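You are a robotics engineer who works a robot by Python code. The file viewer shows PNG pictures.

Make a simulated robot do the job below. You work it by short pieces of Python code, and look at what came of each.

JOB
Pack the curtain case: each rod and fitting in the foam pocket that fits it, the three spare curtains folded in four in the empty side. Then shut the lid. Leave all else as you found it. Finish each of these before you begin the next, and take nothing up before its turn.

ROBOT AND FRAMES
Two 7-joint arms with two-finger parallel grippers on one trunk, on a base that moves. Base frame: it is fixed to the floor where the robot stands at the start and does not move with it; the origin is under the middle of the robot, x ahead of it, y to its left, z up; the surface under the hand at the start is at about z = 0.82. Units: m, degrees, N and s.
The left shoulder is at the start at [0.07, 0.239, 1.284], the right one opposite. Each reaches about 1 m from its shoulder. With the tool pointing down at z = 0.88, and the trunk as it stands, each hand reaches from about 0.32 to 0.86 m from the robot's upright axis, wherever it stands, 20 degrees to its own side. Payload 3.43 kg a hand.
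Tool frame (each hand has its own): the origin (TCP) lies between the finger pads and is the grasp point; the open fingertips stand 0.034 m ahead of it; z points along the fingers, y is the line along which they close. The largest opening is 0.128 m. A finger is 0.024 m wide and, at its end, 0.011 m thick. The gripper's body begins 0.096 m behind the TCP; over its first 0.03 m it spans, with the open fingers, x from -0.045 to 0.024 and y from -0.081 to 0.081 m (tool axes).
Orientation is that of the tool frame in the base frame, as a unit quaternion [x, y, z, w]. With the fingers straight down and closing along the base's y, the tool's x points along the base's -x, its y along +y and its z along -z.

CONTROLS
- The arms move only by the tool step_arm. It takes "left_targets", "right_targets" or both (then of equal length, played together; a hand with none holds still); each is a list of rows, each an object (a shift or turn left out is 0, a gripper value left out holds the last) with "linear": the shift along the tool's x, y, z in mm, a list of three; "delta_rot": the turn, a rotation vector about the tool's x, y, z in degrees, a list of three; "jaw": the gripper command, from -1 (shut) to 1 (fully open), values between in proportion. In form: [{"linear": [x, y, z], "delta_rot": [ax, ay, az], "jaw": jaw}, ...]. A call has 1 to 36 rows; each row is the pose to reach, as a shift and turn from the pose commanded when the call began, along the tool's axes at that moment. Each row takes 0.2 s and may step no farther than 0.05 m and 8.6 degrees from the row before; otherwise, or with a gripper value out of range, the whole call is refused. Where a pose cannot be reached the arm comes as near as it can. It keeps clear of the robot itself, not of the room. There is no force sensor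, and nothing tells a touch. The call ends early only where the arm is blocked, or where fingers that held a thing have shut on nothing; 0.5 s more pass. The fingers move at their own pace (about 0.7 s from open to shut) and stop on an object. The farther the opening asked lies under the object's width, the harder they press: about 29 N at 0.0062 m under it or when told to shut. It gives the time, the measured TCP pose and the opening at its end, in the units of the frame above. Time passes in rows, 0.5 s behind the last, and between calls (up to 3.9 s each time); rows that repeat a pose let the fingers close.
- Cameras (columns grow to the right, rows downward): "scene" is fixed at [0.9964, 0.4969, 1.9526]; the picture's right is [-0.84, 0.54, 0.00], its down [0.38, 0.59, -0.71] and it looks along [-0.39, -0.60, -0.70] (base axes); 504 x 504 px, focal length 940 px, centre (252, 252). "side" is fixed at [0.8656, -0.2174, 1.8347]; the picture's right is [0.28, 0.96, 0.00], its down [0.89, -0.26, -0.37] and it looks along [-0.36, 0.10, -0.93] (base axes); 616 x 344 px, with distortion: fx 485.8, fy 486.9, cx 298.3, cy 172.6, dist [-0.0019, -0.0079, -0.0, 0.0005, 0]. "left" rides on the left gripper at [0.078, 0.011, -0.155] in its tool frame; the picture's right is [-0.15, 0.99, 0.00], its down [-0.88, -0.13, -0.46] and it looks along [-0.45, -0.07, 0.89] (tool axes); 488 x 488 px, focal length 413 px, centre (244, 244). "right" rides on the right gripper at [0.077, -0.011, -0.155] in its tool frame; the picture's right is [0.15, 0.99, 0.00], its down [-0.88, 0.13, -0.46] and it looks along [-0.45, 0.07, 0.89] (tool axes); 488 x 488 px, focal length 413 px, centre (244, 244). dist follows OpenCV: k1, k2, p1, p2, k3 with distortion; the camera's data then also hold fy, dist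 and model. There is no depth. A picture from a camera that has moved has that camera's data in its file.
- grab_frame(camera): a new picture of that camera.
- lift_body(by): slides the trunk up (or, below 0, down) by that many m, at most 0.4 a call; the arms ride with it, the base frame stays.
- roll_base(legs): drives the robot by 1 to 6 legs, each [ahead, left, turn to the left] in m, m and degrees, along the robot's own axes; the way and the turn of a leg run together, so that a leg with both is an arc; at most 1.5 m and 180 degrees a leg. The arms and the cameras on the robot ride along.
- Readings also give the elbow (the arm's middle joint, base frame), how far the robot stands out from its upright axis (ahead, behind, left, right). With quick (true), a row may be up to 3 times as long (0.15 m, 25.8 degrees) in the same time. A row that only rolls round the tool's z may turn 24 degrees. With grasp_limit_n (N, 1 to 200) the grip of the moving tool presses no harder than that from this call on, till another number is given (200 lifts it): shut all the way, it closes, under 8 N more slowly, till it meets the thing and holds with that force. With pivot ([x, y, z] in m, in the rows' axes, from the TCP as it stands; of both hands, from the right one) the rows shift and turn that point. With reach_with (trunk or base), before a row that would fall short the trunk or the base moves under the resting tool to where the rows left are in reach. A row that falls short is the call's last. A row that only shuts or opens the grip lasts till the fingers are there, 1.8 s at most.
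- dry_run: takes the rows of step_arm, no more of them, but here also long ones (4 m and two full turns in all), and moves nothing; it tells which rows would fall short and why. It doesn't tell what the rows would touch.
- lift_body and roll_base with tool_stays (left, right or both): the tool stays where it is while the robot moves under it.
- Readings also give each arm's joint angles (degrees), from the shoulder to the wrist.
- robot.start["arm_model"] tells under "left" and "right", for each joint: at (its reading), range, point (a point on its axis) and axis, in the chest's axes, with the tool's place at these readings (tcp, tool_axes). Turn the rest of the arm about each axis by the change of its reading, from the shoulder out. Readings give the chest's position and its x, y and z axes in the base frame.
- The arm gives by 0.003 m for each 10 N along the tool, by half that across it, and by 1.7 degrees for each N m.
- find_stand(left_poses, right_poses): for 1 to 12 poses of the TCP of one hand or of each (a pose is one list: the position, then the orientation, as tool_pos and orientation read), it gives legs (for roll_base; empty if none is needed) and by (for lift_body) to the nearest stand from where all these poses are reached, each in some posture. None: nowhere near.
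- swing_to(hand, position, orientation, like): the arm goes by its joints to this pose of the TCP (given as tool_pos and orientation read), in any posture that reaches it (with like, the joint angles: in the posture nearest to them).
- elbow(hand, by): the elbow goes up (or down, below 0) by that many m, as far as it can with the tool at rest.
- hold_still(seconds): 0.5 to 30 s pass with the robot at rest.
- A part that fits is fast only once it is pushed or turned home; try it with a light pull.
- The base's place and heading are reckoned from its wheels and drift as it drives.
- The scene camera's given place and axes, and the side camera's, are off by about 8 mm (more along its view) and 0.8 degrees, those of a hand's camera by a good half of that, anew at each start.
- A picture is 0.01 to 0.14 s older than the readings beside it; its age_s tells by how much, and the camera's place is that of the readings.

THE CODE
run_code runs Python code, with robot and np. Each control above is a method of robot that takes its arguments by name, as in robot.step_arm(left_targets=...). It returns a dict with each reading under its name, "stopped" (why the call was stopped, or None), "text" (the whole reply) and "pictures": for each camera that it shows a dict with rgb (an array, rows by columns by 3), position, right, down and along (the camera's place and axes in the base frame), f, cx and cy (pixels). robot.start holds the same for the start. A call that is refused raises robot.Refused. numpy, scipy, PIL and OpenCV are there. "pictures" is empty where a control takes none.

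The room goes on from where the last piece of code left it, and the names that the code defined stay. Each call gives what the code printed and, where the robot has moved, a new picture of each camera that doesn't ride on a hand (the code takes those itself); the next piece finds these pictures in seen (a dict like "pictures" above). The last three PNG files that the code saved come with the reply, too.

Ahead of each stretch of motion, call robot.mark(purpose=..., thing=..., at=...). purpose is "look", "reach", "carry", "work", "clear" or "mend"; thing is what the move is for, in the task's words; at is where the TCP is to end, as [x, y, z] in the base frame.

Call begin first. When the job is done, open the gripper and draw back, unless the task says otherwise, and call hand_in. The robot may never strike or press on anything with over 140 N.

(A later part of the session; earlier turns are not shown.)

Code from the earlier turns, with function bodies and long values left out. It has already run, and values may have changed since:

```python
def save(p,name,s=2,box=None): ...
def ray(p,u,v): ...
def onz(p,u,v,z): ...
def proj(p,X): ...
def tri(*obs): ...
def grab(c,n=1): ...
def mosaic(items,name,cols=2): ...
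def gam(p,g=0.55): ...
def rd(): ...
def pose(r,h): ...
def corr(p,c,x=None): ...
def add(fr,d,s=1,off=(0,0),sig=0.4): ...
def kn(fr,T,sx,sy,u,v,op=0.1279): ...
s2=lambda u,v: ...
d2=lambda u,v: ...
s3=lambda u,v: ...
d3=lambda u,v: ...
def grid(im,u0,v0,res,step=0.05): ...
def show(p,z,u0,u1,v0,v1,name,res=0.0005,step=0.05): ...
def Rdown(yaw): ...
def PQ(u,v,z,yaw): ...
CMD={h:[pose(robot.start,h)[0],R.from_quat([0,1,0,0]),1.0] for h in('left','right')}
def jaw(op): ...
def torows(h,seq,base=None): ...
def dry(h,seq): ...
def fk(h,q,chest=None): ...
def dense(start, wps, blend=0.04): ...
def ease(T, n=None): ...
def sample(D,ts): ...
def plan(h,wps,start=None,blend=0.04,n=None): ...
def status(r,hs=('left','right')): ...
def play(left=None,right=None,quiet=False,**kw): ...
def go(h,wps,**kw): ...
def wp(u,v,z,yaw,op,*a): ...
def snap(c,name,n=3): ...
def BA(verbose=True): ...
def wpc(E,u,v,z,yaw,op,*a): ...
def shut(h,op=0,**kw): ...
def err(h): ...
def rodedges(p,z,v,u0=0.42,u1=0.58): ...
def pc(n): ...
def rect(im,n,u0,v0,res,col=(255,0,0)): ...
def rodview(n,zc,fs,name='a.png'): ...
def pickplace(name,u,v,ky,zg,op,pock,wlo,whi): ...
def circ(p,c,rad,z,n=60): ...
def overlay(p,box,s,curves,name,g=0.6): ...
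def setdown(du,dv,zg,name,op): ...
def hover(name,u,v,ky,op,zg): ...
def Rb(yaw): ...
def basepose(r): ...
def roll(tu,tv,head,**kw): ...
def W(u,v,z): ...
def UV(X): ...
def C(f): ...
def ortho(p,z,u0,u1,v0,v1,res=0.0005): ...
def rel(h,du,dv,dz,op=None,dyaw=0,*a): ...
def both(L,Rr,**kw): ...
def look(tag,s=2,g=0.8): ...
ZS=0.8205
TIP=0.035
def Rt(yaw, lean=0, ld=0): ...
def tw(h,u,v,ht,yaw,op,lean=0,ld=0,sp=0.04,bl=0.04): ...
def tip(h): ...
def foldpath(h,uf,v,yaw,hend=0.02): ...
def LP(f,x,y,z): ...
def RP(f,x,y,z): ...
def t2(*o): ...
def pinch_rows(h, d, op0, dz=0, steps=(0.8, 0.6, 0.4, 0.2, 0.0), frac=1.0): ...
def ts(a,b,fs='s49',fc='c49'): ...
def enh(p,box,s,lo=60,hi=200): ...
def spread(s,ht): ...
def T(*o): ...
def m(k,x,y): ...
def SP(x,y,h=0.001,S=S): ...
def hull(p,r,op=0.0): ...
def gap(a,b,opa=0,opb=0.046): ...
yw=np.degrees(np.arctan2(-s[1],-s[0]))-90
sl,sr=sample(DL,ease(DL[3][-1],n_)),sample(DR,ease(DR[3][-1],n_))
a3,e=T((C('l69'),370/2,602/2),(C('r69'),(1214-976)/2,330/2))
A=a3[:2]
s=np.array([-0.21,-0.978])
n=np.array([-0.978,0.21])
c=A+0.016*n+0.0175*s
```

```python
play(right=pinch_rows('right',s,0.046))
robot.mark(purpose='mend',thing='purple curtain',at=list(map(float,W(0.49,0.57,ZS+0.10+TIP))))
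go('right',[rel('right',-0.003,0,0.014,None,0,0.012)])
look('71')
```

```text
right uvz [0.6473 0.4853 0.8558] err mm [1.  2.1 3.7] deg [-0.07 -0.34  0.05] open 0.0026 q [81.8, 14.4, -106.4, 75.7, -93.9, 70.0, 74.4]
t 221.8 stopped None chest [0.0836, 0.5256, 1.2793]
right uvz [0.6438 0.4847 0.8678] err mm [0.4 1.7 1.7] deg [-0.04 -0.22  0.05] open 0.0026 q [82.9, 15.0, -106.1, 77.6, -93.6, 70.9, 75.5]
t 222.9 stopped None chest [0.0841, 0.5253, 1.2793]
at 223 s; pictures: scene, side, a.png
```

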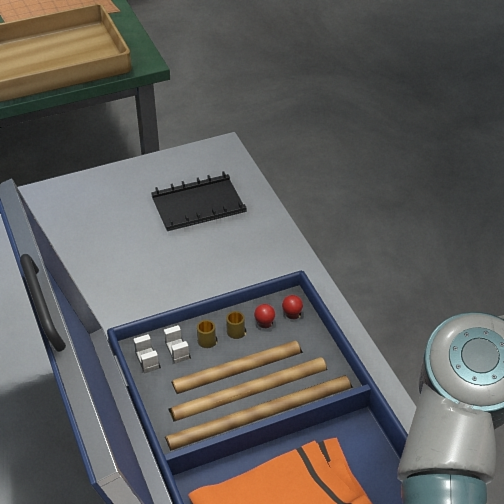

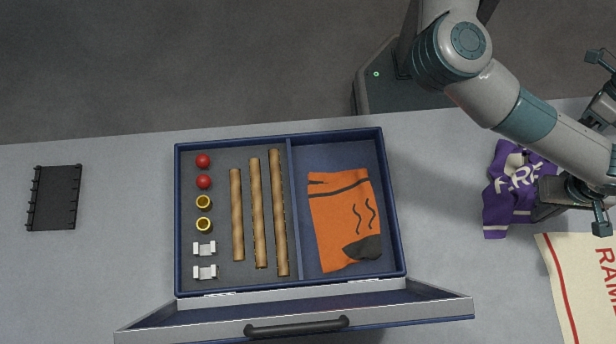

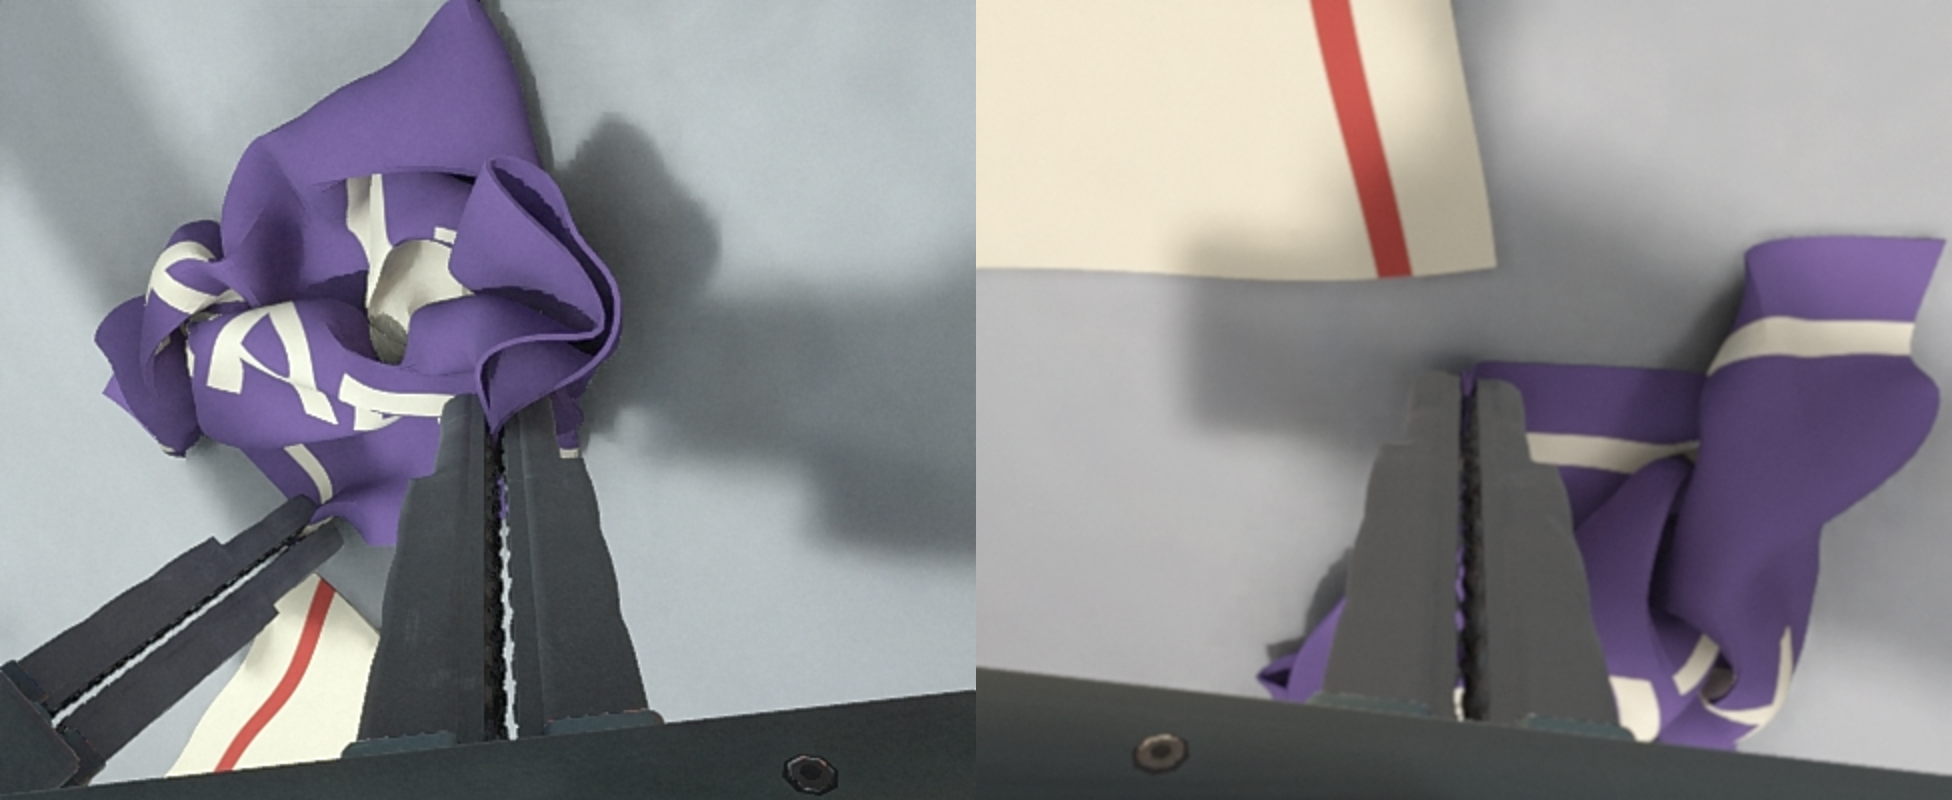

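```python
seq=[tuple(CMD['left'])]*2+plan('left',[tw('left',0.492,0.560,0.095,40,0,30,135,sp=0.012)])
play(left=seq,grasp_limit_n=3)
look('72')
```

```text
left uvz [0.4801 0.5728 0.9443] err mm [ 0.8  1.7 -1.2] deg [ 0.35 -0.08 -0.14] open 0.0034 q [84.1, 32.9, -107.7, 132.0, -136.1, 64.0, -28.4]
t 225.2 stopped None chest [0.0839, 0.5255, 1.2789]
at 225 s; pictures: scene, side, a.png
```

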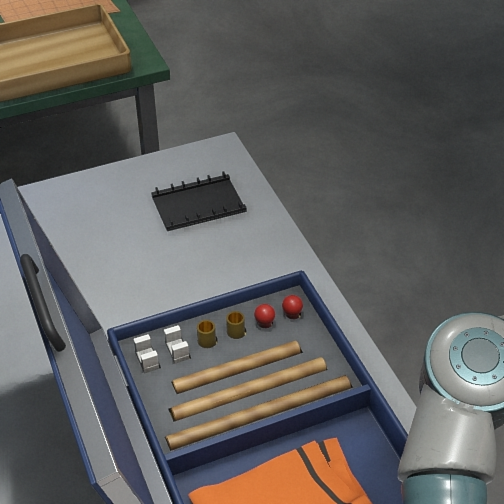

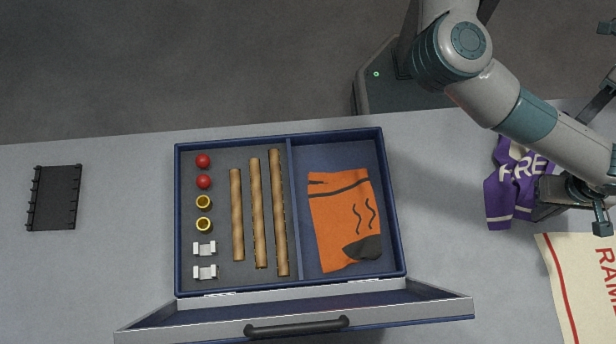

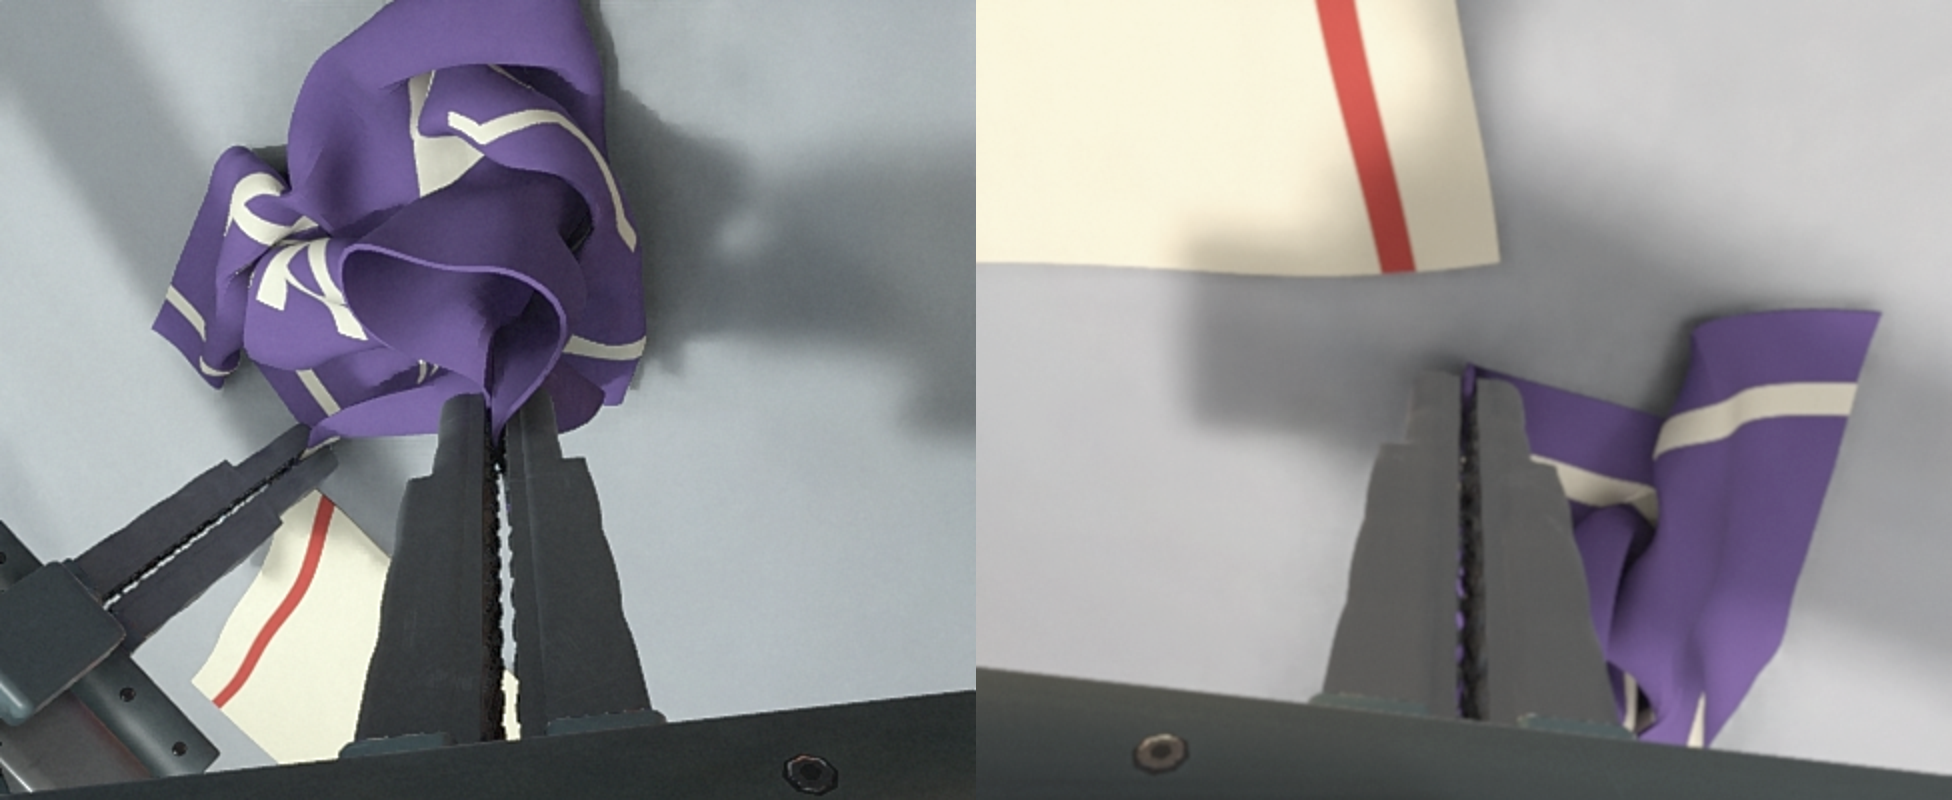

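```python
p=snap('left','l72',8)
save(gam(p,0.6),'a.png',7,(140,90,340,270))
save(gam(snap('side','s72',6),0.6),'b.png',8,(476,100,616,240))
```

```text
at 225 s; pictures: a.png, b.png
```

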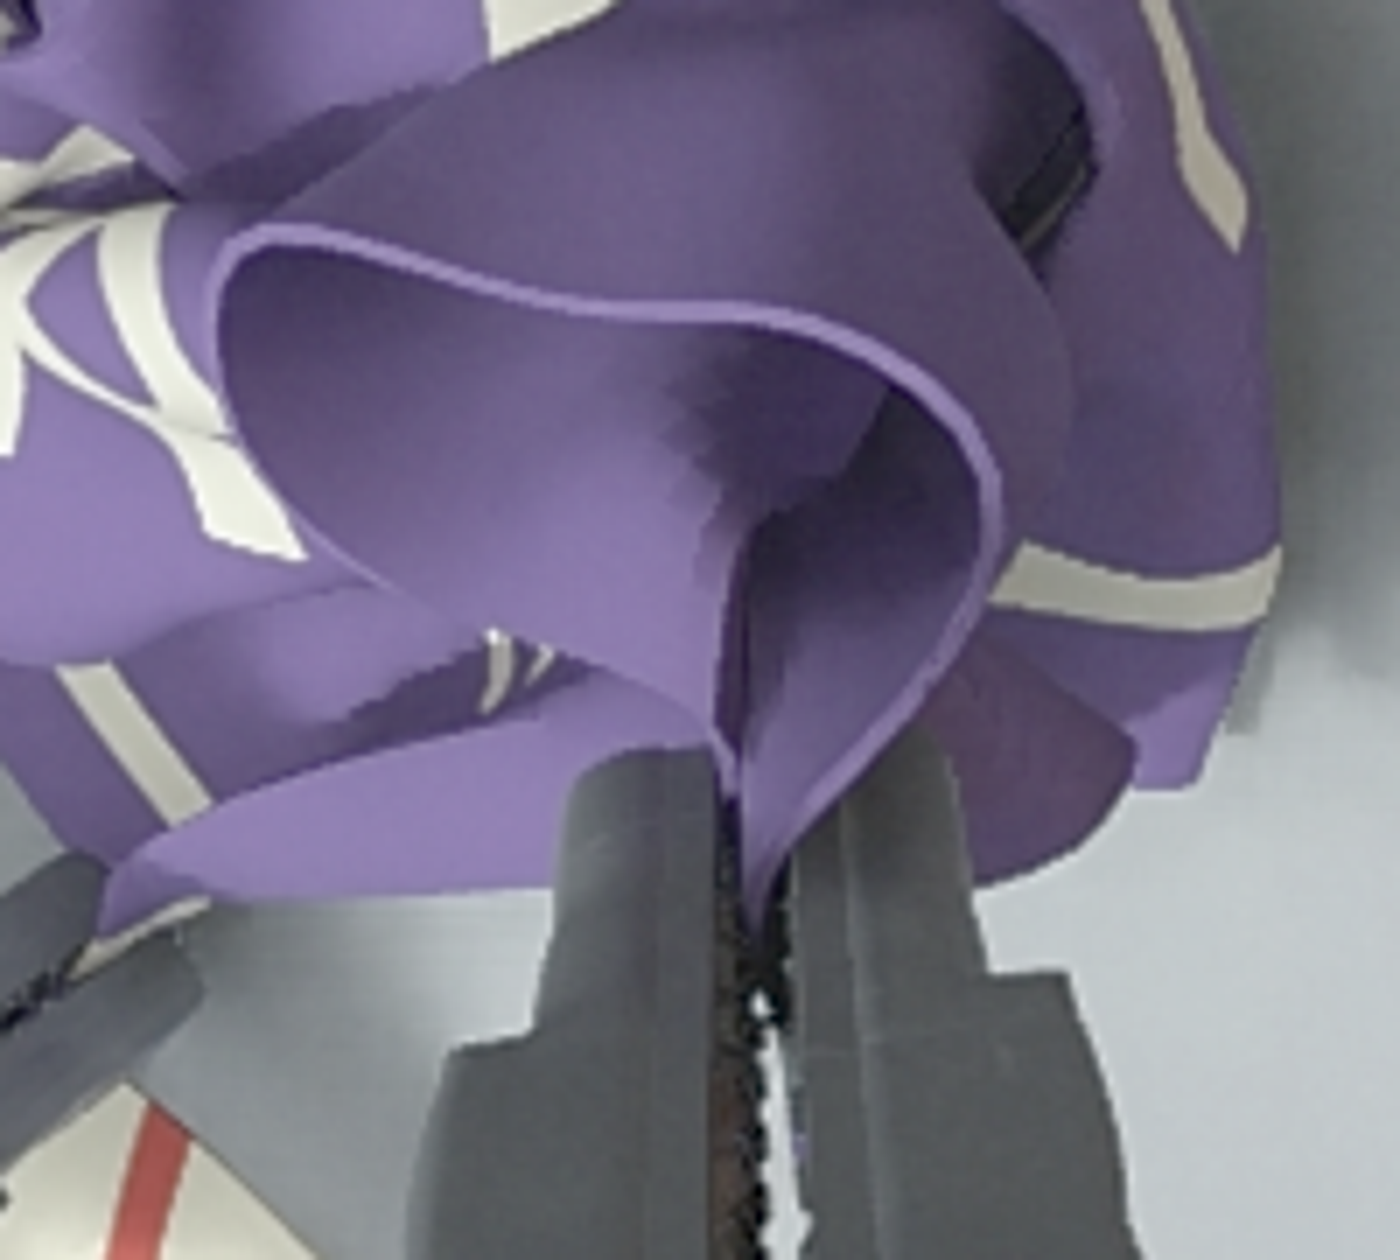

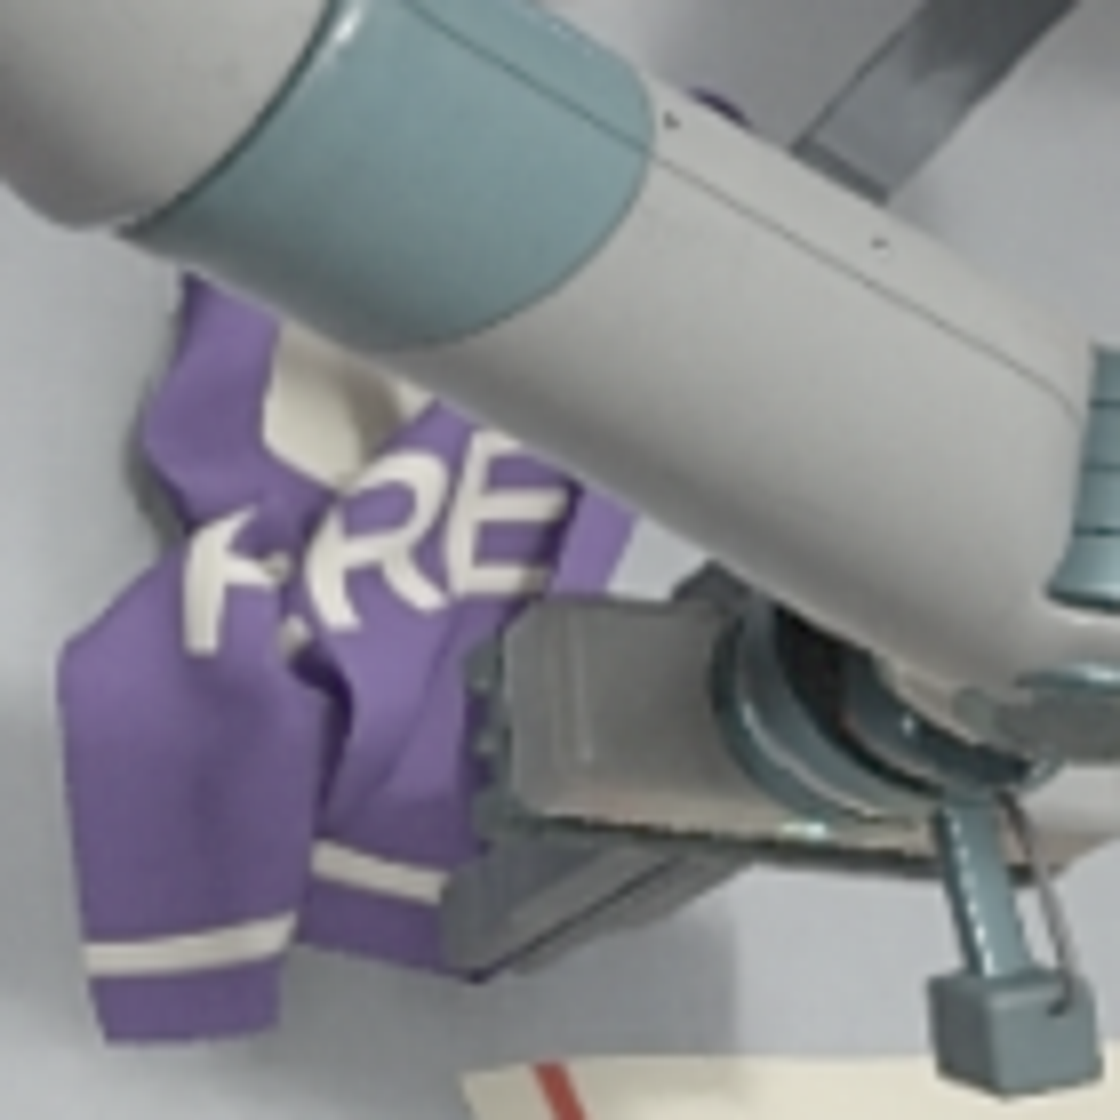

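```python
go('left',[tw('left',0.487,0.587,0.135,45,0,28,125,sp=0.015)])
look('73')
save(gam(snap('left','l73',6),0.6),'b.png',5,(120,60,360,270))
```

```text
left uvz [0.4773 0.6009 0.9855] err mm [ 0.1  1.8 -0.6] deg [ 0.37 -0.05 -0.12] open 0.0023 q [89.9, 39.0, -105.6, 133.2, -122.3, 59.0, -31.2]
t 227.2 stopped None chest [0.0839, 0.5258, 1.278]
at 227 s; pictures: scene, side, a.png, b.png
```

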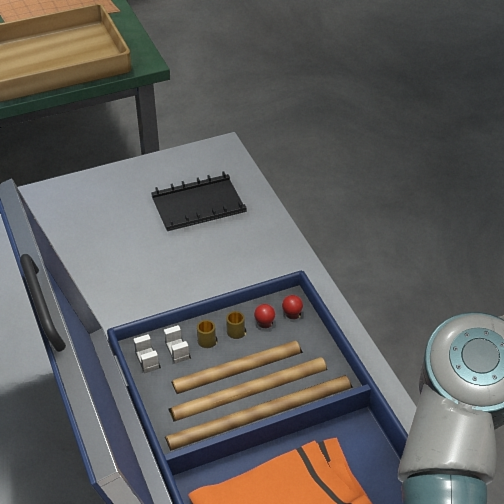

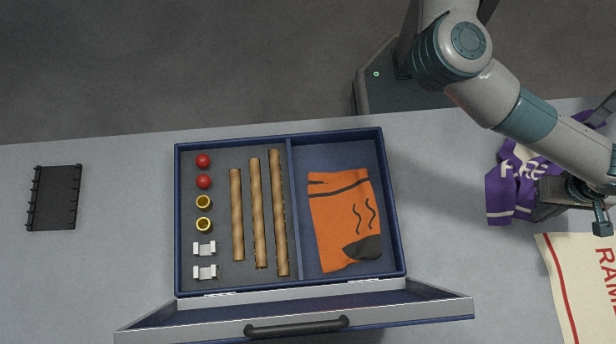

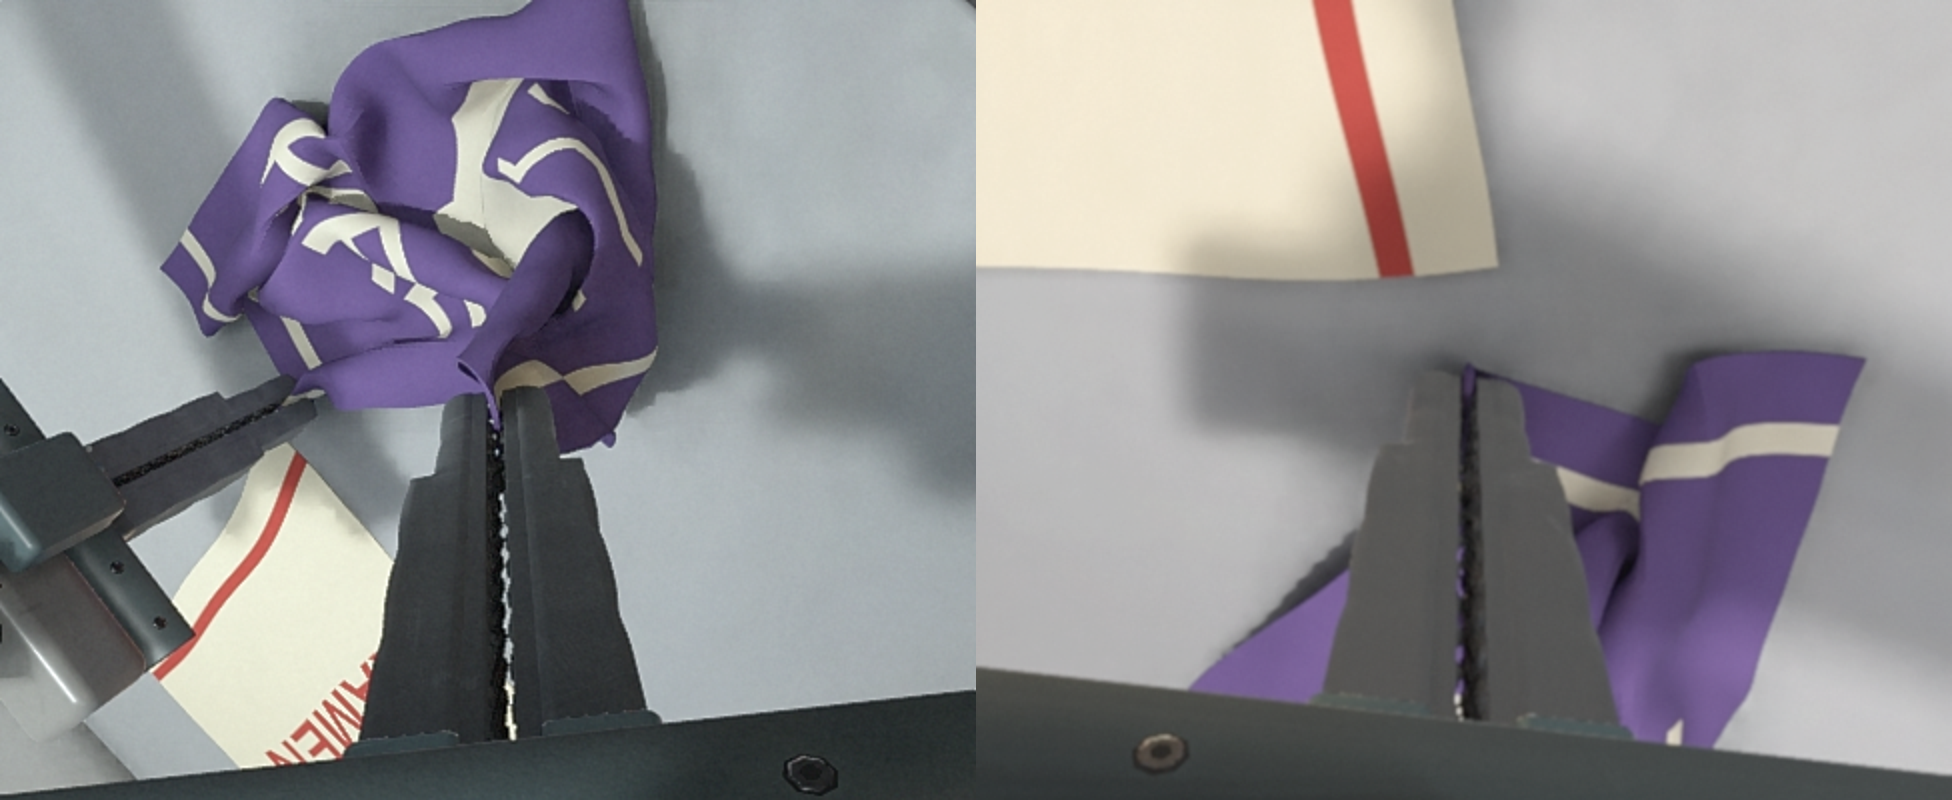

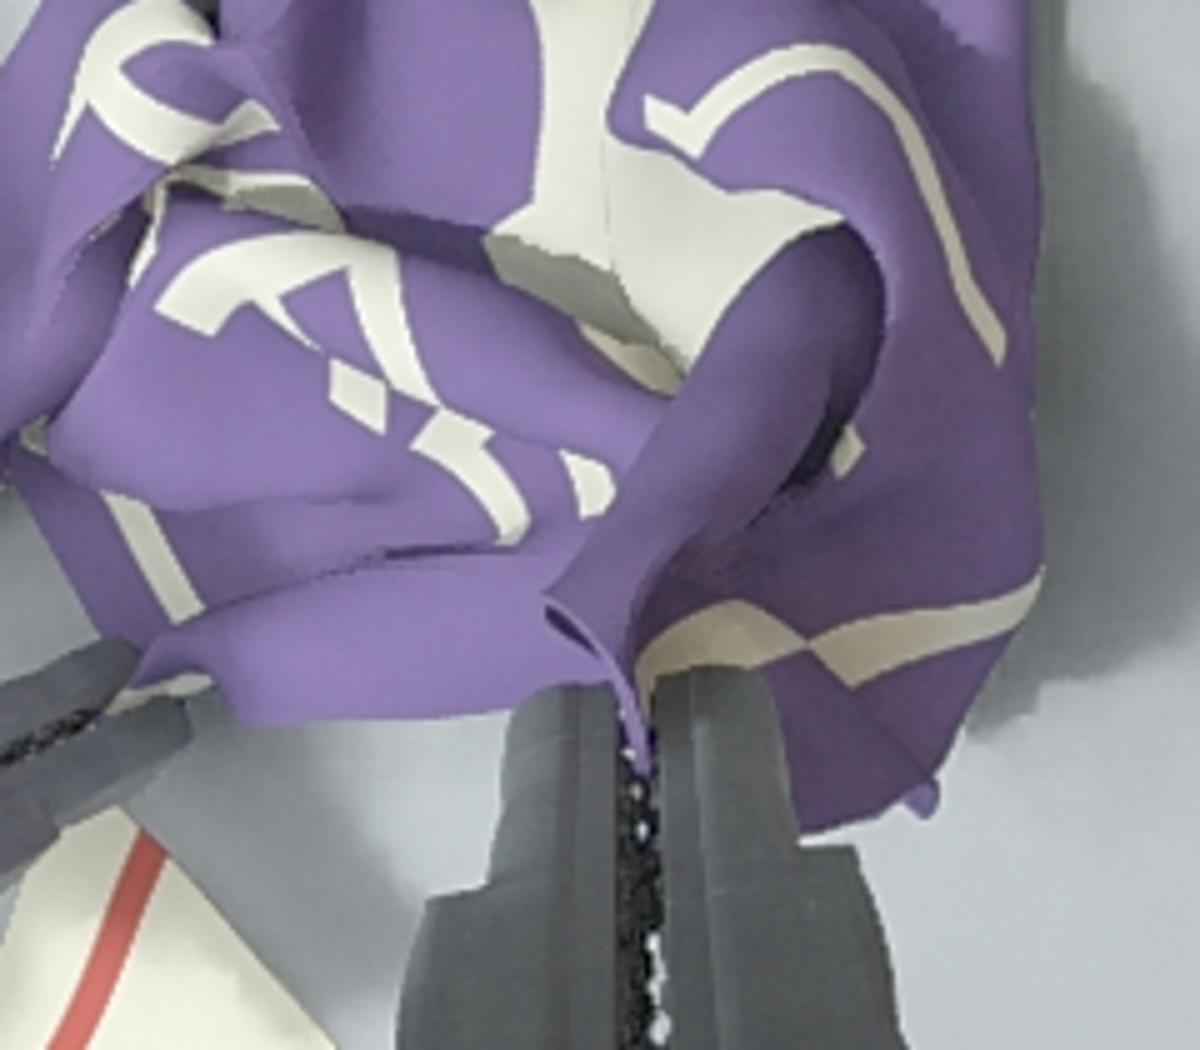

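```python
VL,VR=0.70,0.328
Lw=[tw('left',0.48,VL,0.315,90,0,sp=0.03)];Rw=[tw('right',0.48,VR,0.29,-270,0,sp=0.035)]
def pair(Lw,Rw):
    DL,DR=dense(CMD['left'],Lw),dense(CMD['right'],Rw);n_=max(int(np.ceil(max(DL[3][-1],DR[3][-1])+1)),2)
    return sample(DL,ease(DL[3][-1],n_)),sample(DR,ease(DR[3][-1],n_))
sl,sr=pair(Lw,Rw)
print([float(gap(a,b,0,0)) for a,b in zip(sl,sr)])
ex=[(0.42,0.24,0),(0.50,0.18,0),(0.60,0.10,0),(0.55,0.088,6),(0.50,0.06,17),(0.46,0.02,25)]
print(robot.dry_run(left_targets=torows('left',sl+[tw('left',u,VL,h,90,0,l,180)[:3] for u,h,l in ex]),right_targets=torows('right',sr+[tw('right',u,VR,h,-270,0,l,180)[:3] for u,h,l in ex]))['text'])
print([j['range'] for j in robot.start['arm_model']['right']['joints']] if 'joints' in robot.start['arm_model']['right'] else robot.start['arm_model']['right'])
```

```text
[0.113, 0.117, 0.117, 0.123, 0.127, 0.14, 0.156, 0.16, 0.168, 0.179, 0.195, 0.204]
every row is in reach
{'at': [126.0, 58.09, -98.14, 125.4, -61.66, 97.23, -112.11], 'range': [[-66.0, 170.0], [-23.0, 147.0], [-147.0, 147.0], [2.0, 144.0], [-164.0, 164.0], [-115.0, 115.0], [-172.0, 172.0]], 'point': [[0.0653, -0.1623, 0.0007], [0.0653, -0.2384, 0.0008], [0.1201, -0.3475, 0.041], [0.2729, -0.5849, 0.1473], [0.3389, -0.4987, 0.1768], [0.4245, -0.2885, 0.2065], [0.4249, -0.2884, 0.1515]], 'axis': [[0.0, -1.0, 0.0008], [0.5907, -0.0006, -0.8069], [0.4265, -0.8486, 0.3129], [-0.4877, 0.0756, 0.8697], [0.3738, 0.9184, 0.1299], [-0.9259, 0.3778, -0.0062], [0.0073, 0.0014, -1.0]], 'slides': [False, False, False, False, False, False, False], 'tcp': [0.4262, -0.2881, -0.0295], 'tool_axes': [[-1.0, 0.0015, -0.0073], [0.0015, 1.0, 0.0014], [0.0073, 0.0014, -1.0]]}
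at 227 s; pictures: scene, side
```

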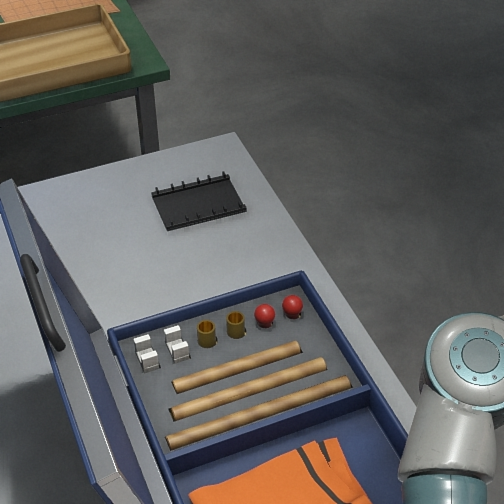

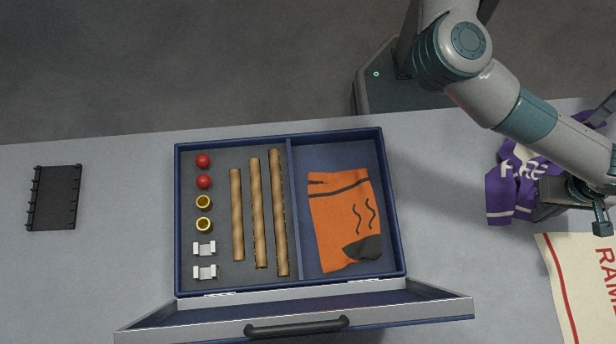

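```python
robot.mark(purpose='work',thing='purple curtain',at=list(map(float,W(0.48,VR,ZS+0.29+TIP))))
play(left=[tuple(CMD['left'])]+sl,right=[tuple(CMD['right'])]+sr,grasp_limit_n=200)
look('74')
save(gam(snap('side','s74',6),0.6),'b.png',5,(400,40,616,240))
```

```text
left uvz [0.4799 0.6986 1.1698] err mm [-0.  -0.  -0.4] deg [ 0.41  0.04 -0.08] open 0.0021 q [113.6, 39.4, -98.3, 120.0, -71.1, 87.4, -10.6]
right uvz [0.48   0.3279 1.1463] err mm [0.2 1.3 1.7] deg [-0.16  0.01  0.17] open 0.0026 q [110.6, 45.6, -98.6, 121.4, -74.7, 88.0, 163.5]
t 230.5 stopped None chest [0.0834, 0.5249, 1.2784]
at 232 s; pictures: scene, side, a.png, b.png
```

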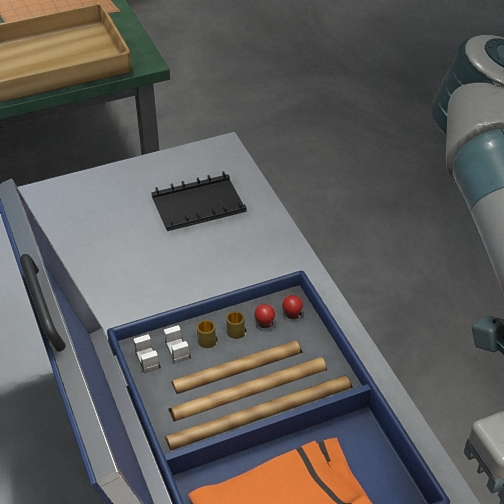

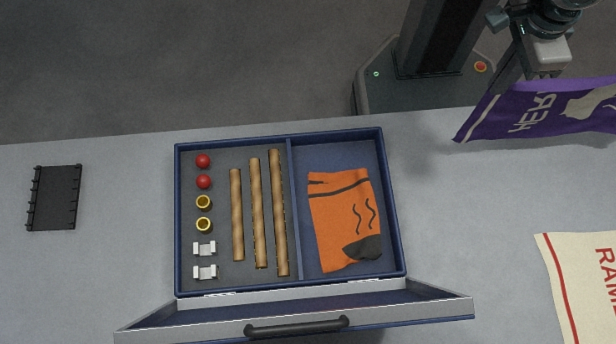

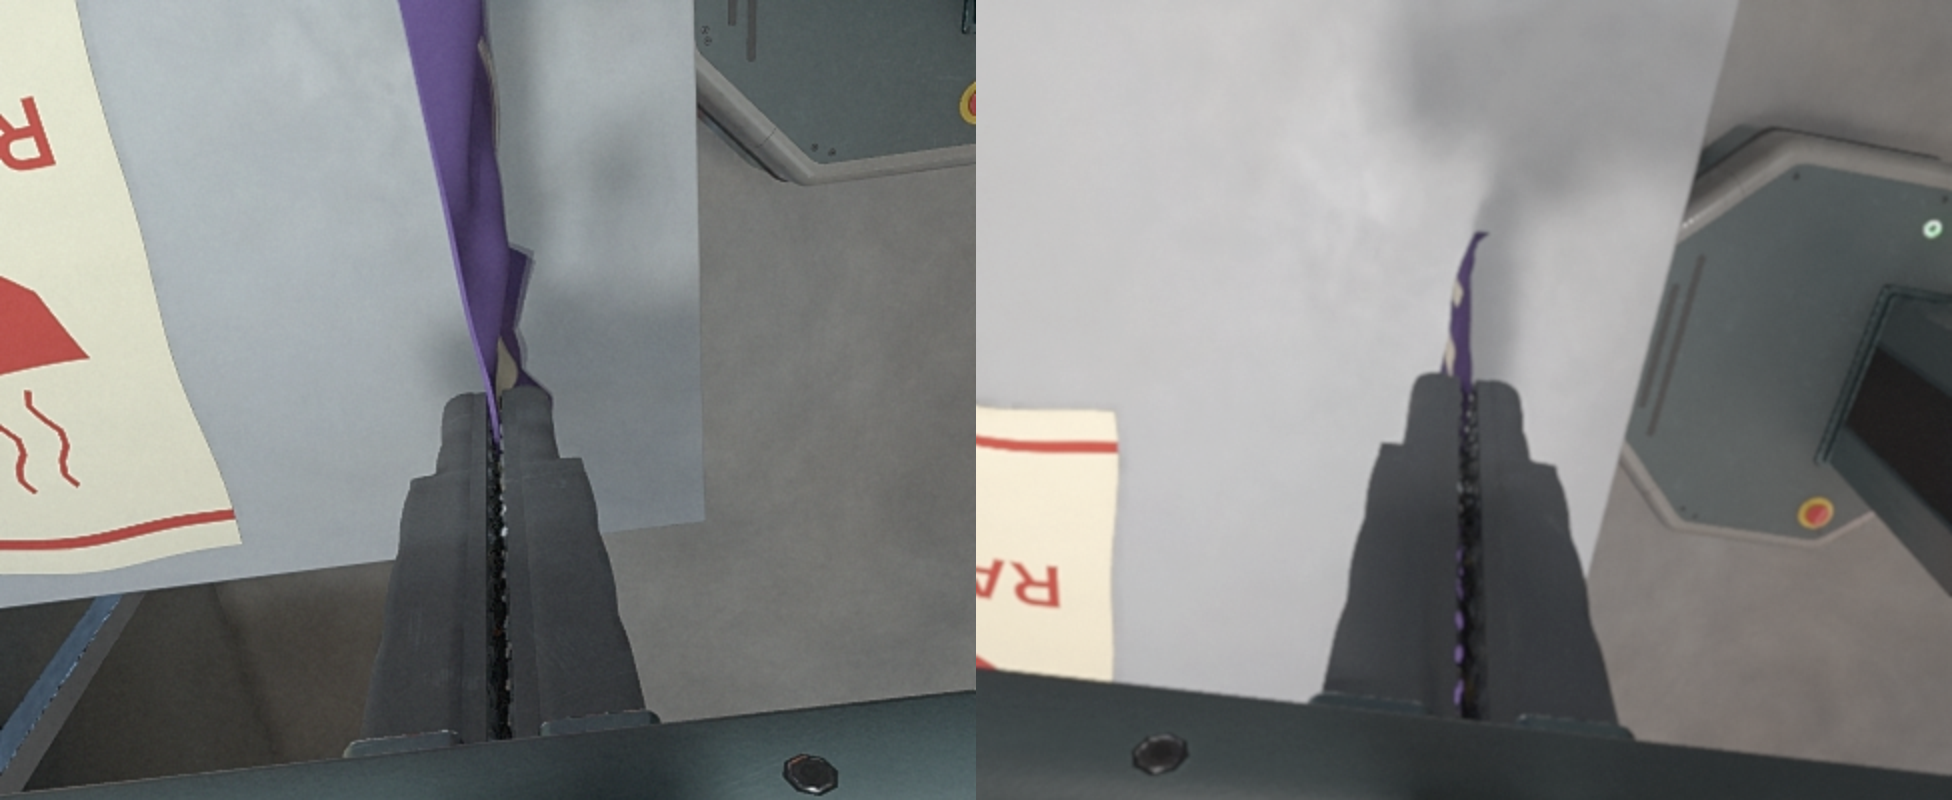

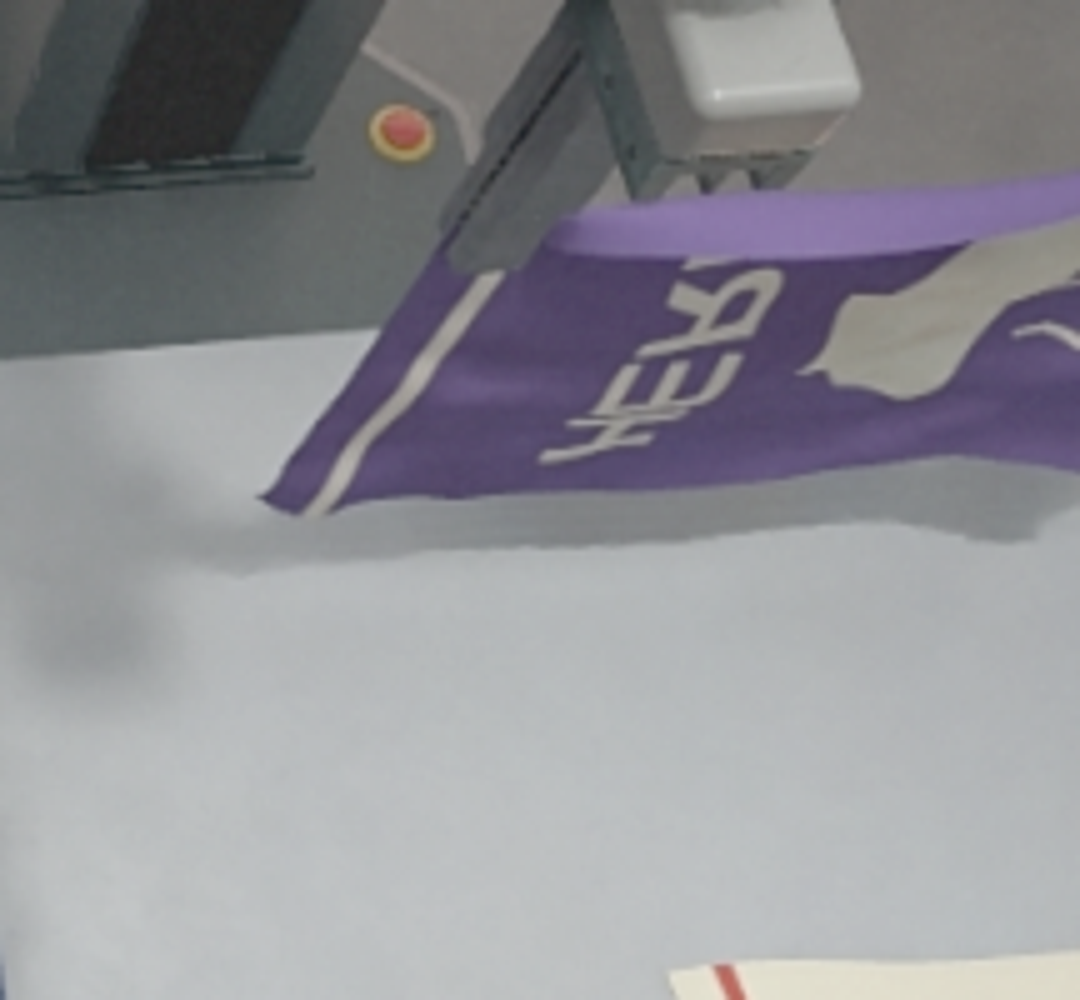

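```python
print(T((C('r74'),(1487-976)/2,234/2),(C('s74'),400+258/5,40+497/5)))
for hh in (0.05,0.06,0.07,0.08): print(LP('l74',530,256,ZS+hh))
pr=[(0.48,0.238),(0.505,0.210),(0.56,0.19),(0.635,0.145),(0.69,0.065)]
pl=[(0.48,0.262),(0.505,0.234),(0.563,0.214),(0.643,0.166),(0.705,0.082)]
robot.mark(purpose='work',thing='purple curtain',at=list(map(float,W(0.69,VR,ZS+0.065+TIP))))
both([tw('left',u,VL+0.004,h,90,0,sp=0.024,bl=0.03) for u,h in pl],[tw('right',u,VR,h,-270,0,sp=0.024,bl=0.03) for u,h in pr])
look('75')
show(gam(snap('side','s75',6),0.7),ZS+0.002,0.42,0.74,0.26,0.78,'b.png',0.0004,0.02)
```

```text
(array([0.4693, 0.3212, 0.0627]), [0.0, 0.0])
[0.4602 0.7133 0.8705]
[0.4604 0.7112 0.8805]
[0.4606 0.709  0.8905]
[0.4609 0.7068 0.9005]
left uvz [0.7051 0.7032 0.9371] err mm [ 0.2  0.5 -0.1] deg [ 0.25  0.06 -0.08] open 0.0021 q [89.2, 24.6, -105.7, 72.9, -86.2, 74.6, -41.4]
right uvz [0.6902 0.3279 0.9218] err mm [0.4 1.3 2.2] deg [-0.01 -0.16  0.17] open 0.0026 q [87.8, 28.8, -105.3, 75.9, -88.3, 73.4, 136.2]
t 236.4 stopped None chest [0.0844, 0.5246, 1.2787]
at 236 s; pictures: scene, side, a.png, b.png
```

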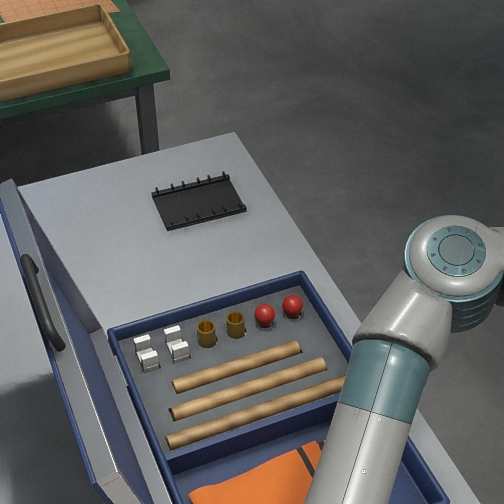

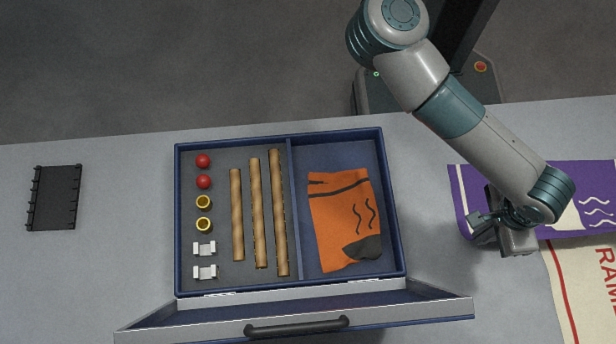

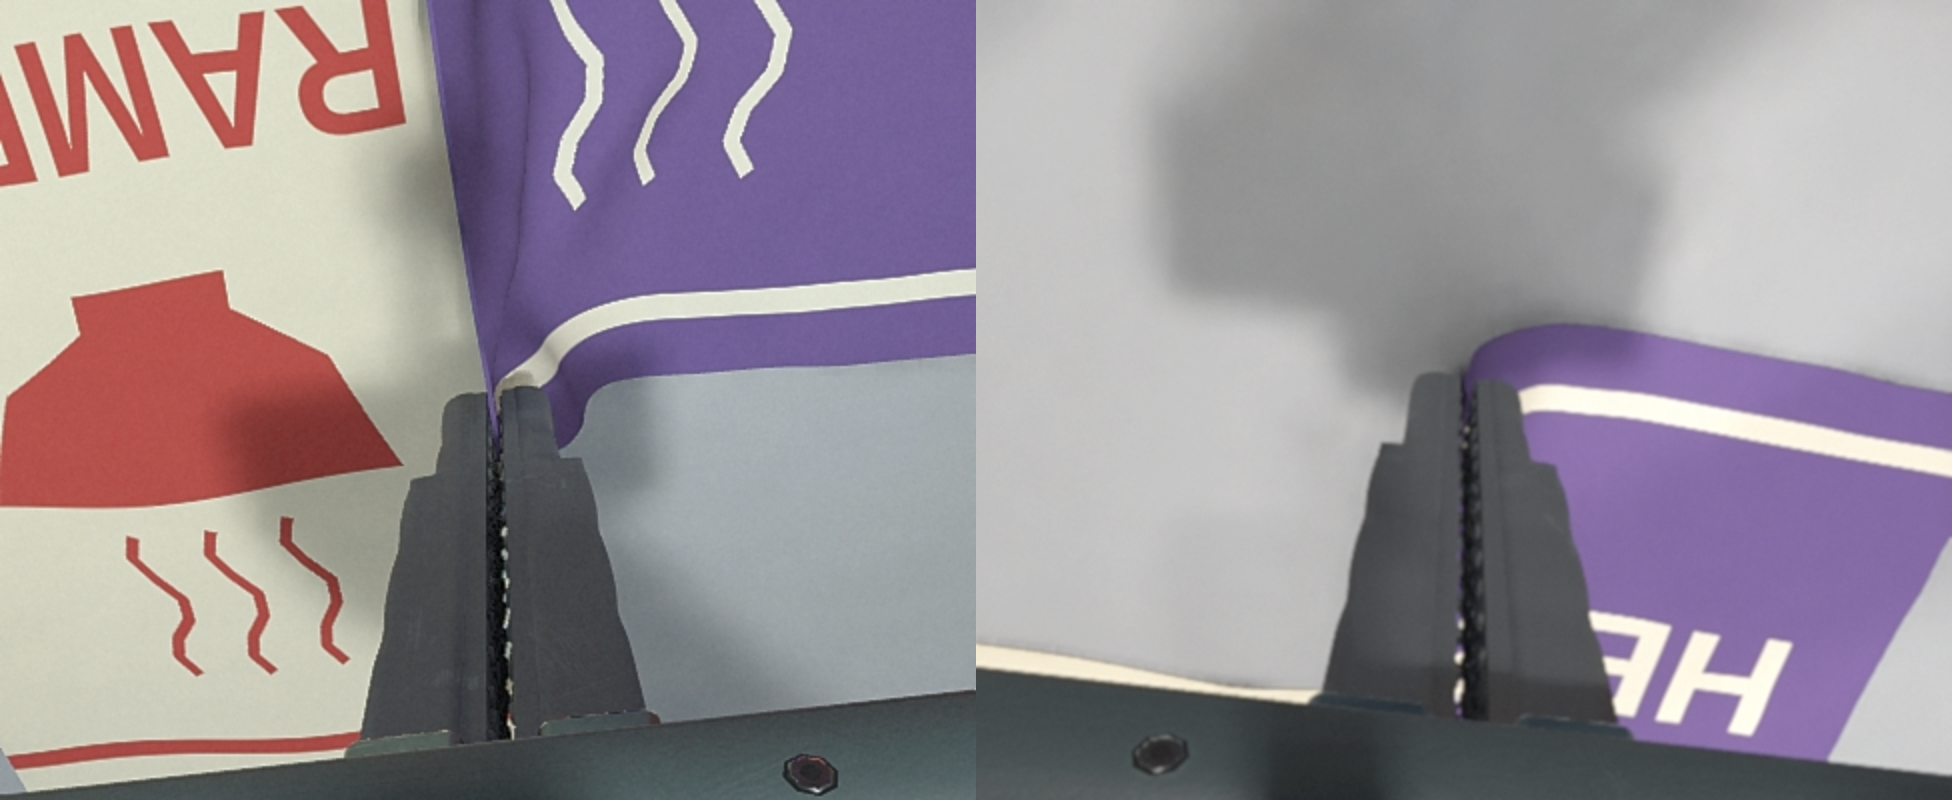

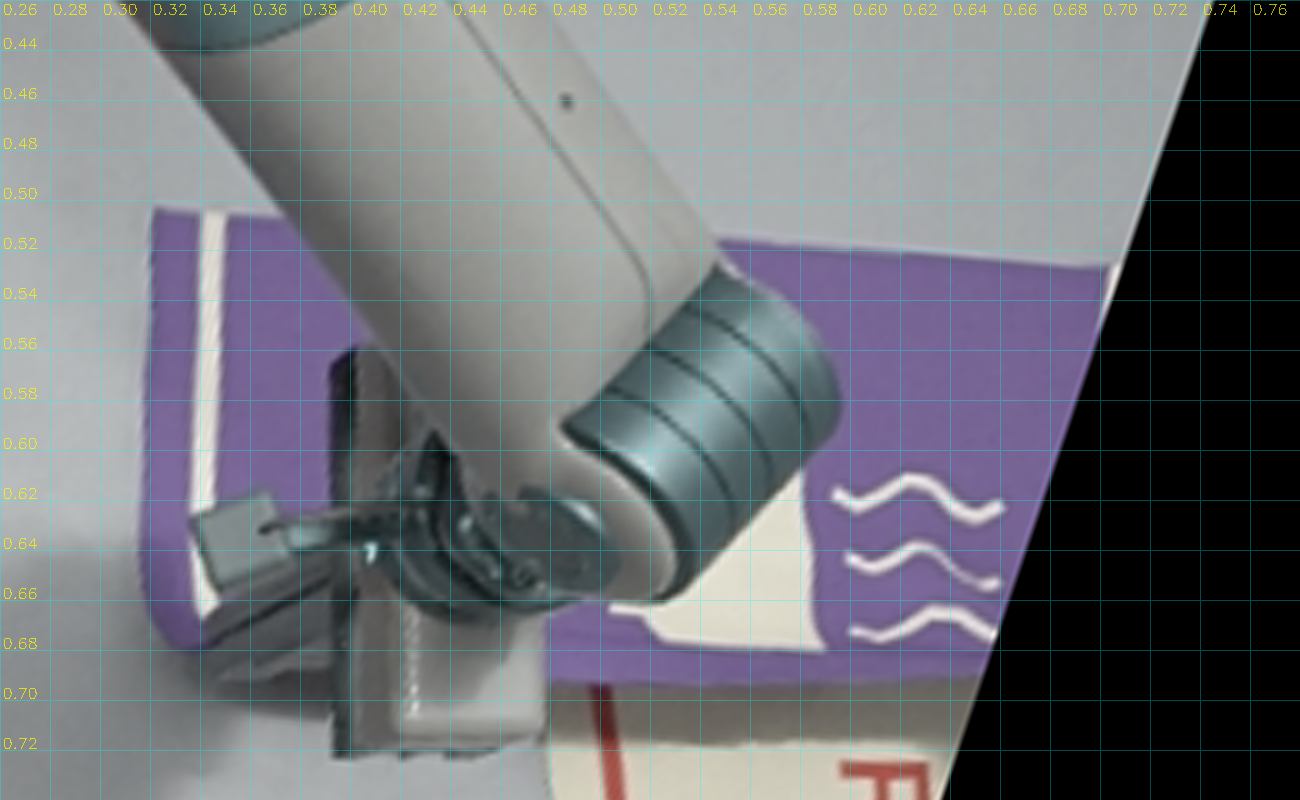

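```python
print(LP('l75',975,354,ZS+0.001),LP('l75',800,366,ZS+0.001),LP('l75',975,282,ZS+0.001),LP('l75',650,377,ZS+0.002))
print(RP('r75',1950,392,ZS+0.001),RP('r75',1800,362,ZS+0.001),RP('r75',1950,540,ZS+0.001),RP('r75',1826,760,ZS+0.001))
print(LP('l75',575,208,ZS+0.001),LP('l75',645,183,ZS+0.001),LP('l75',745,176,ZS+0.001))
```

```text
[0.5425 0.7334 0.8215] [0.6022 0.729  0.8215] [0.5457 0.7079 0.8215] [0.6541 0.7251 0.8225]
[0.5294 0.3201 0.8215] [0.5818 0.3175 0.8215] [0.5058 0.374  0.8215] [0.5126 0.4842 0.8215]
[0.6744 0.6654 0.8215] [0.652  0.6611 0.8215] [0.621  0.6636 0.8215]
at 236 s; pictures: none, as the robot has not moved
```

```python
Rw=[tw('right',0.635,0.330,0.088,-270,0,6,180,0.022),tw('right',0.580,0.333,0.062,-270,0,17,180,0.02),tw('right',0.537,0.335,0.02,-270,0,25,180,0.015)]
Lw=[tw('left',0.645,0.704,0.106,88,0,6,180,0.022),tw('left',0.582,0.706,0.070,87,0,17,180,0.02),tw('left',0.537,0.707,0.016,86.5,0,25,180,0.015)]
robot.mark(purpose='work',thing='purple curtain',at=list(map(float,Rw[-1][0])))
both(Lw,Rw)
look('76')
show(gam(snap('side','s76',6),0.7),ZS+0.002,0.42,0.74,0.26,0.78,'b.png',0.0004,0.02)
```

```text
left uvz [0.5222 0.7069 0.8675] err mm [ 0.3  1.2 -0.4] deg [ 0.22  0.09 -0.13] open 0.0021 q [82.8, 38.0, -116.9, 125.1, -140.5, 72.3, 9.2]
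right uvz [0.5227 0.3344 0.8732] err mm [0.6 0.7 1.9] deg [-0.21  0.08  0.04] open 0.0026 q [62.8, 46.1, -90.0, 125.4, -141.8, 81.4, 172.6]
t 240.1 stopped None chest [0.0828, 0.5249, 1.2788]
at 240 s; pictures: scene, side, a.png, b.png
```

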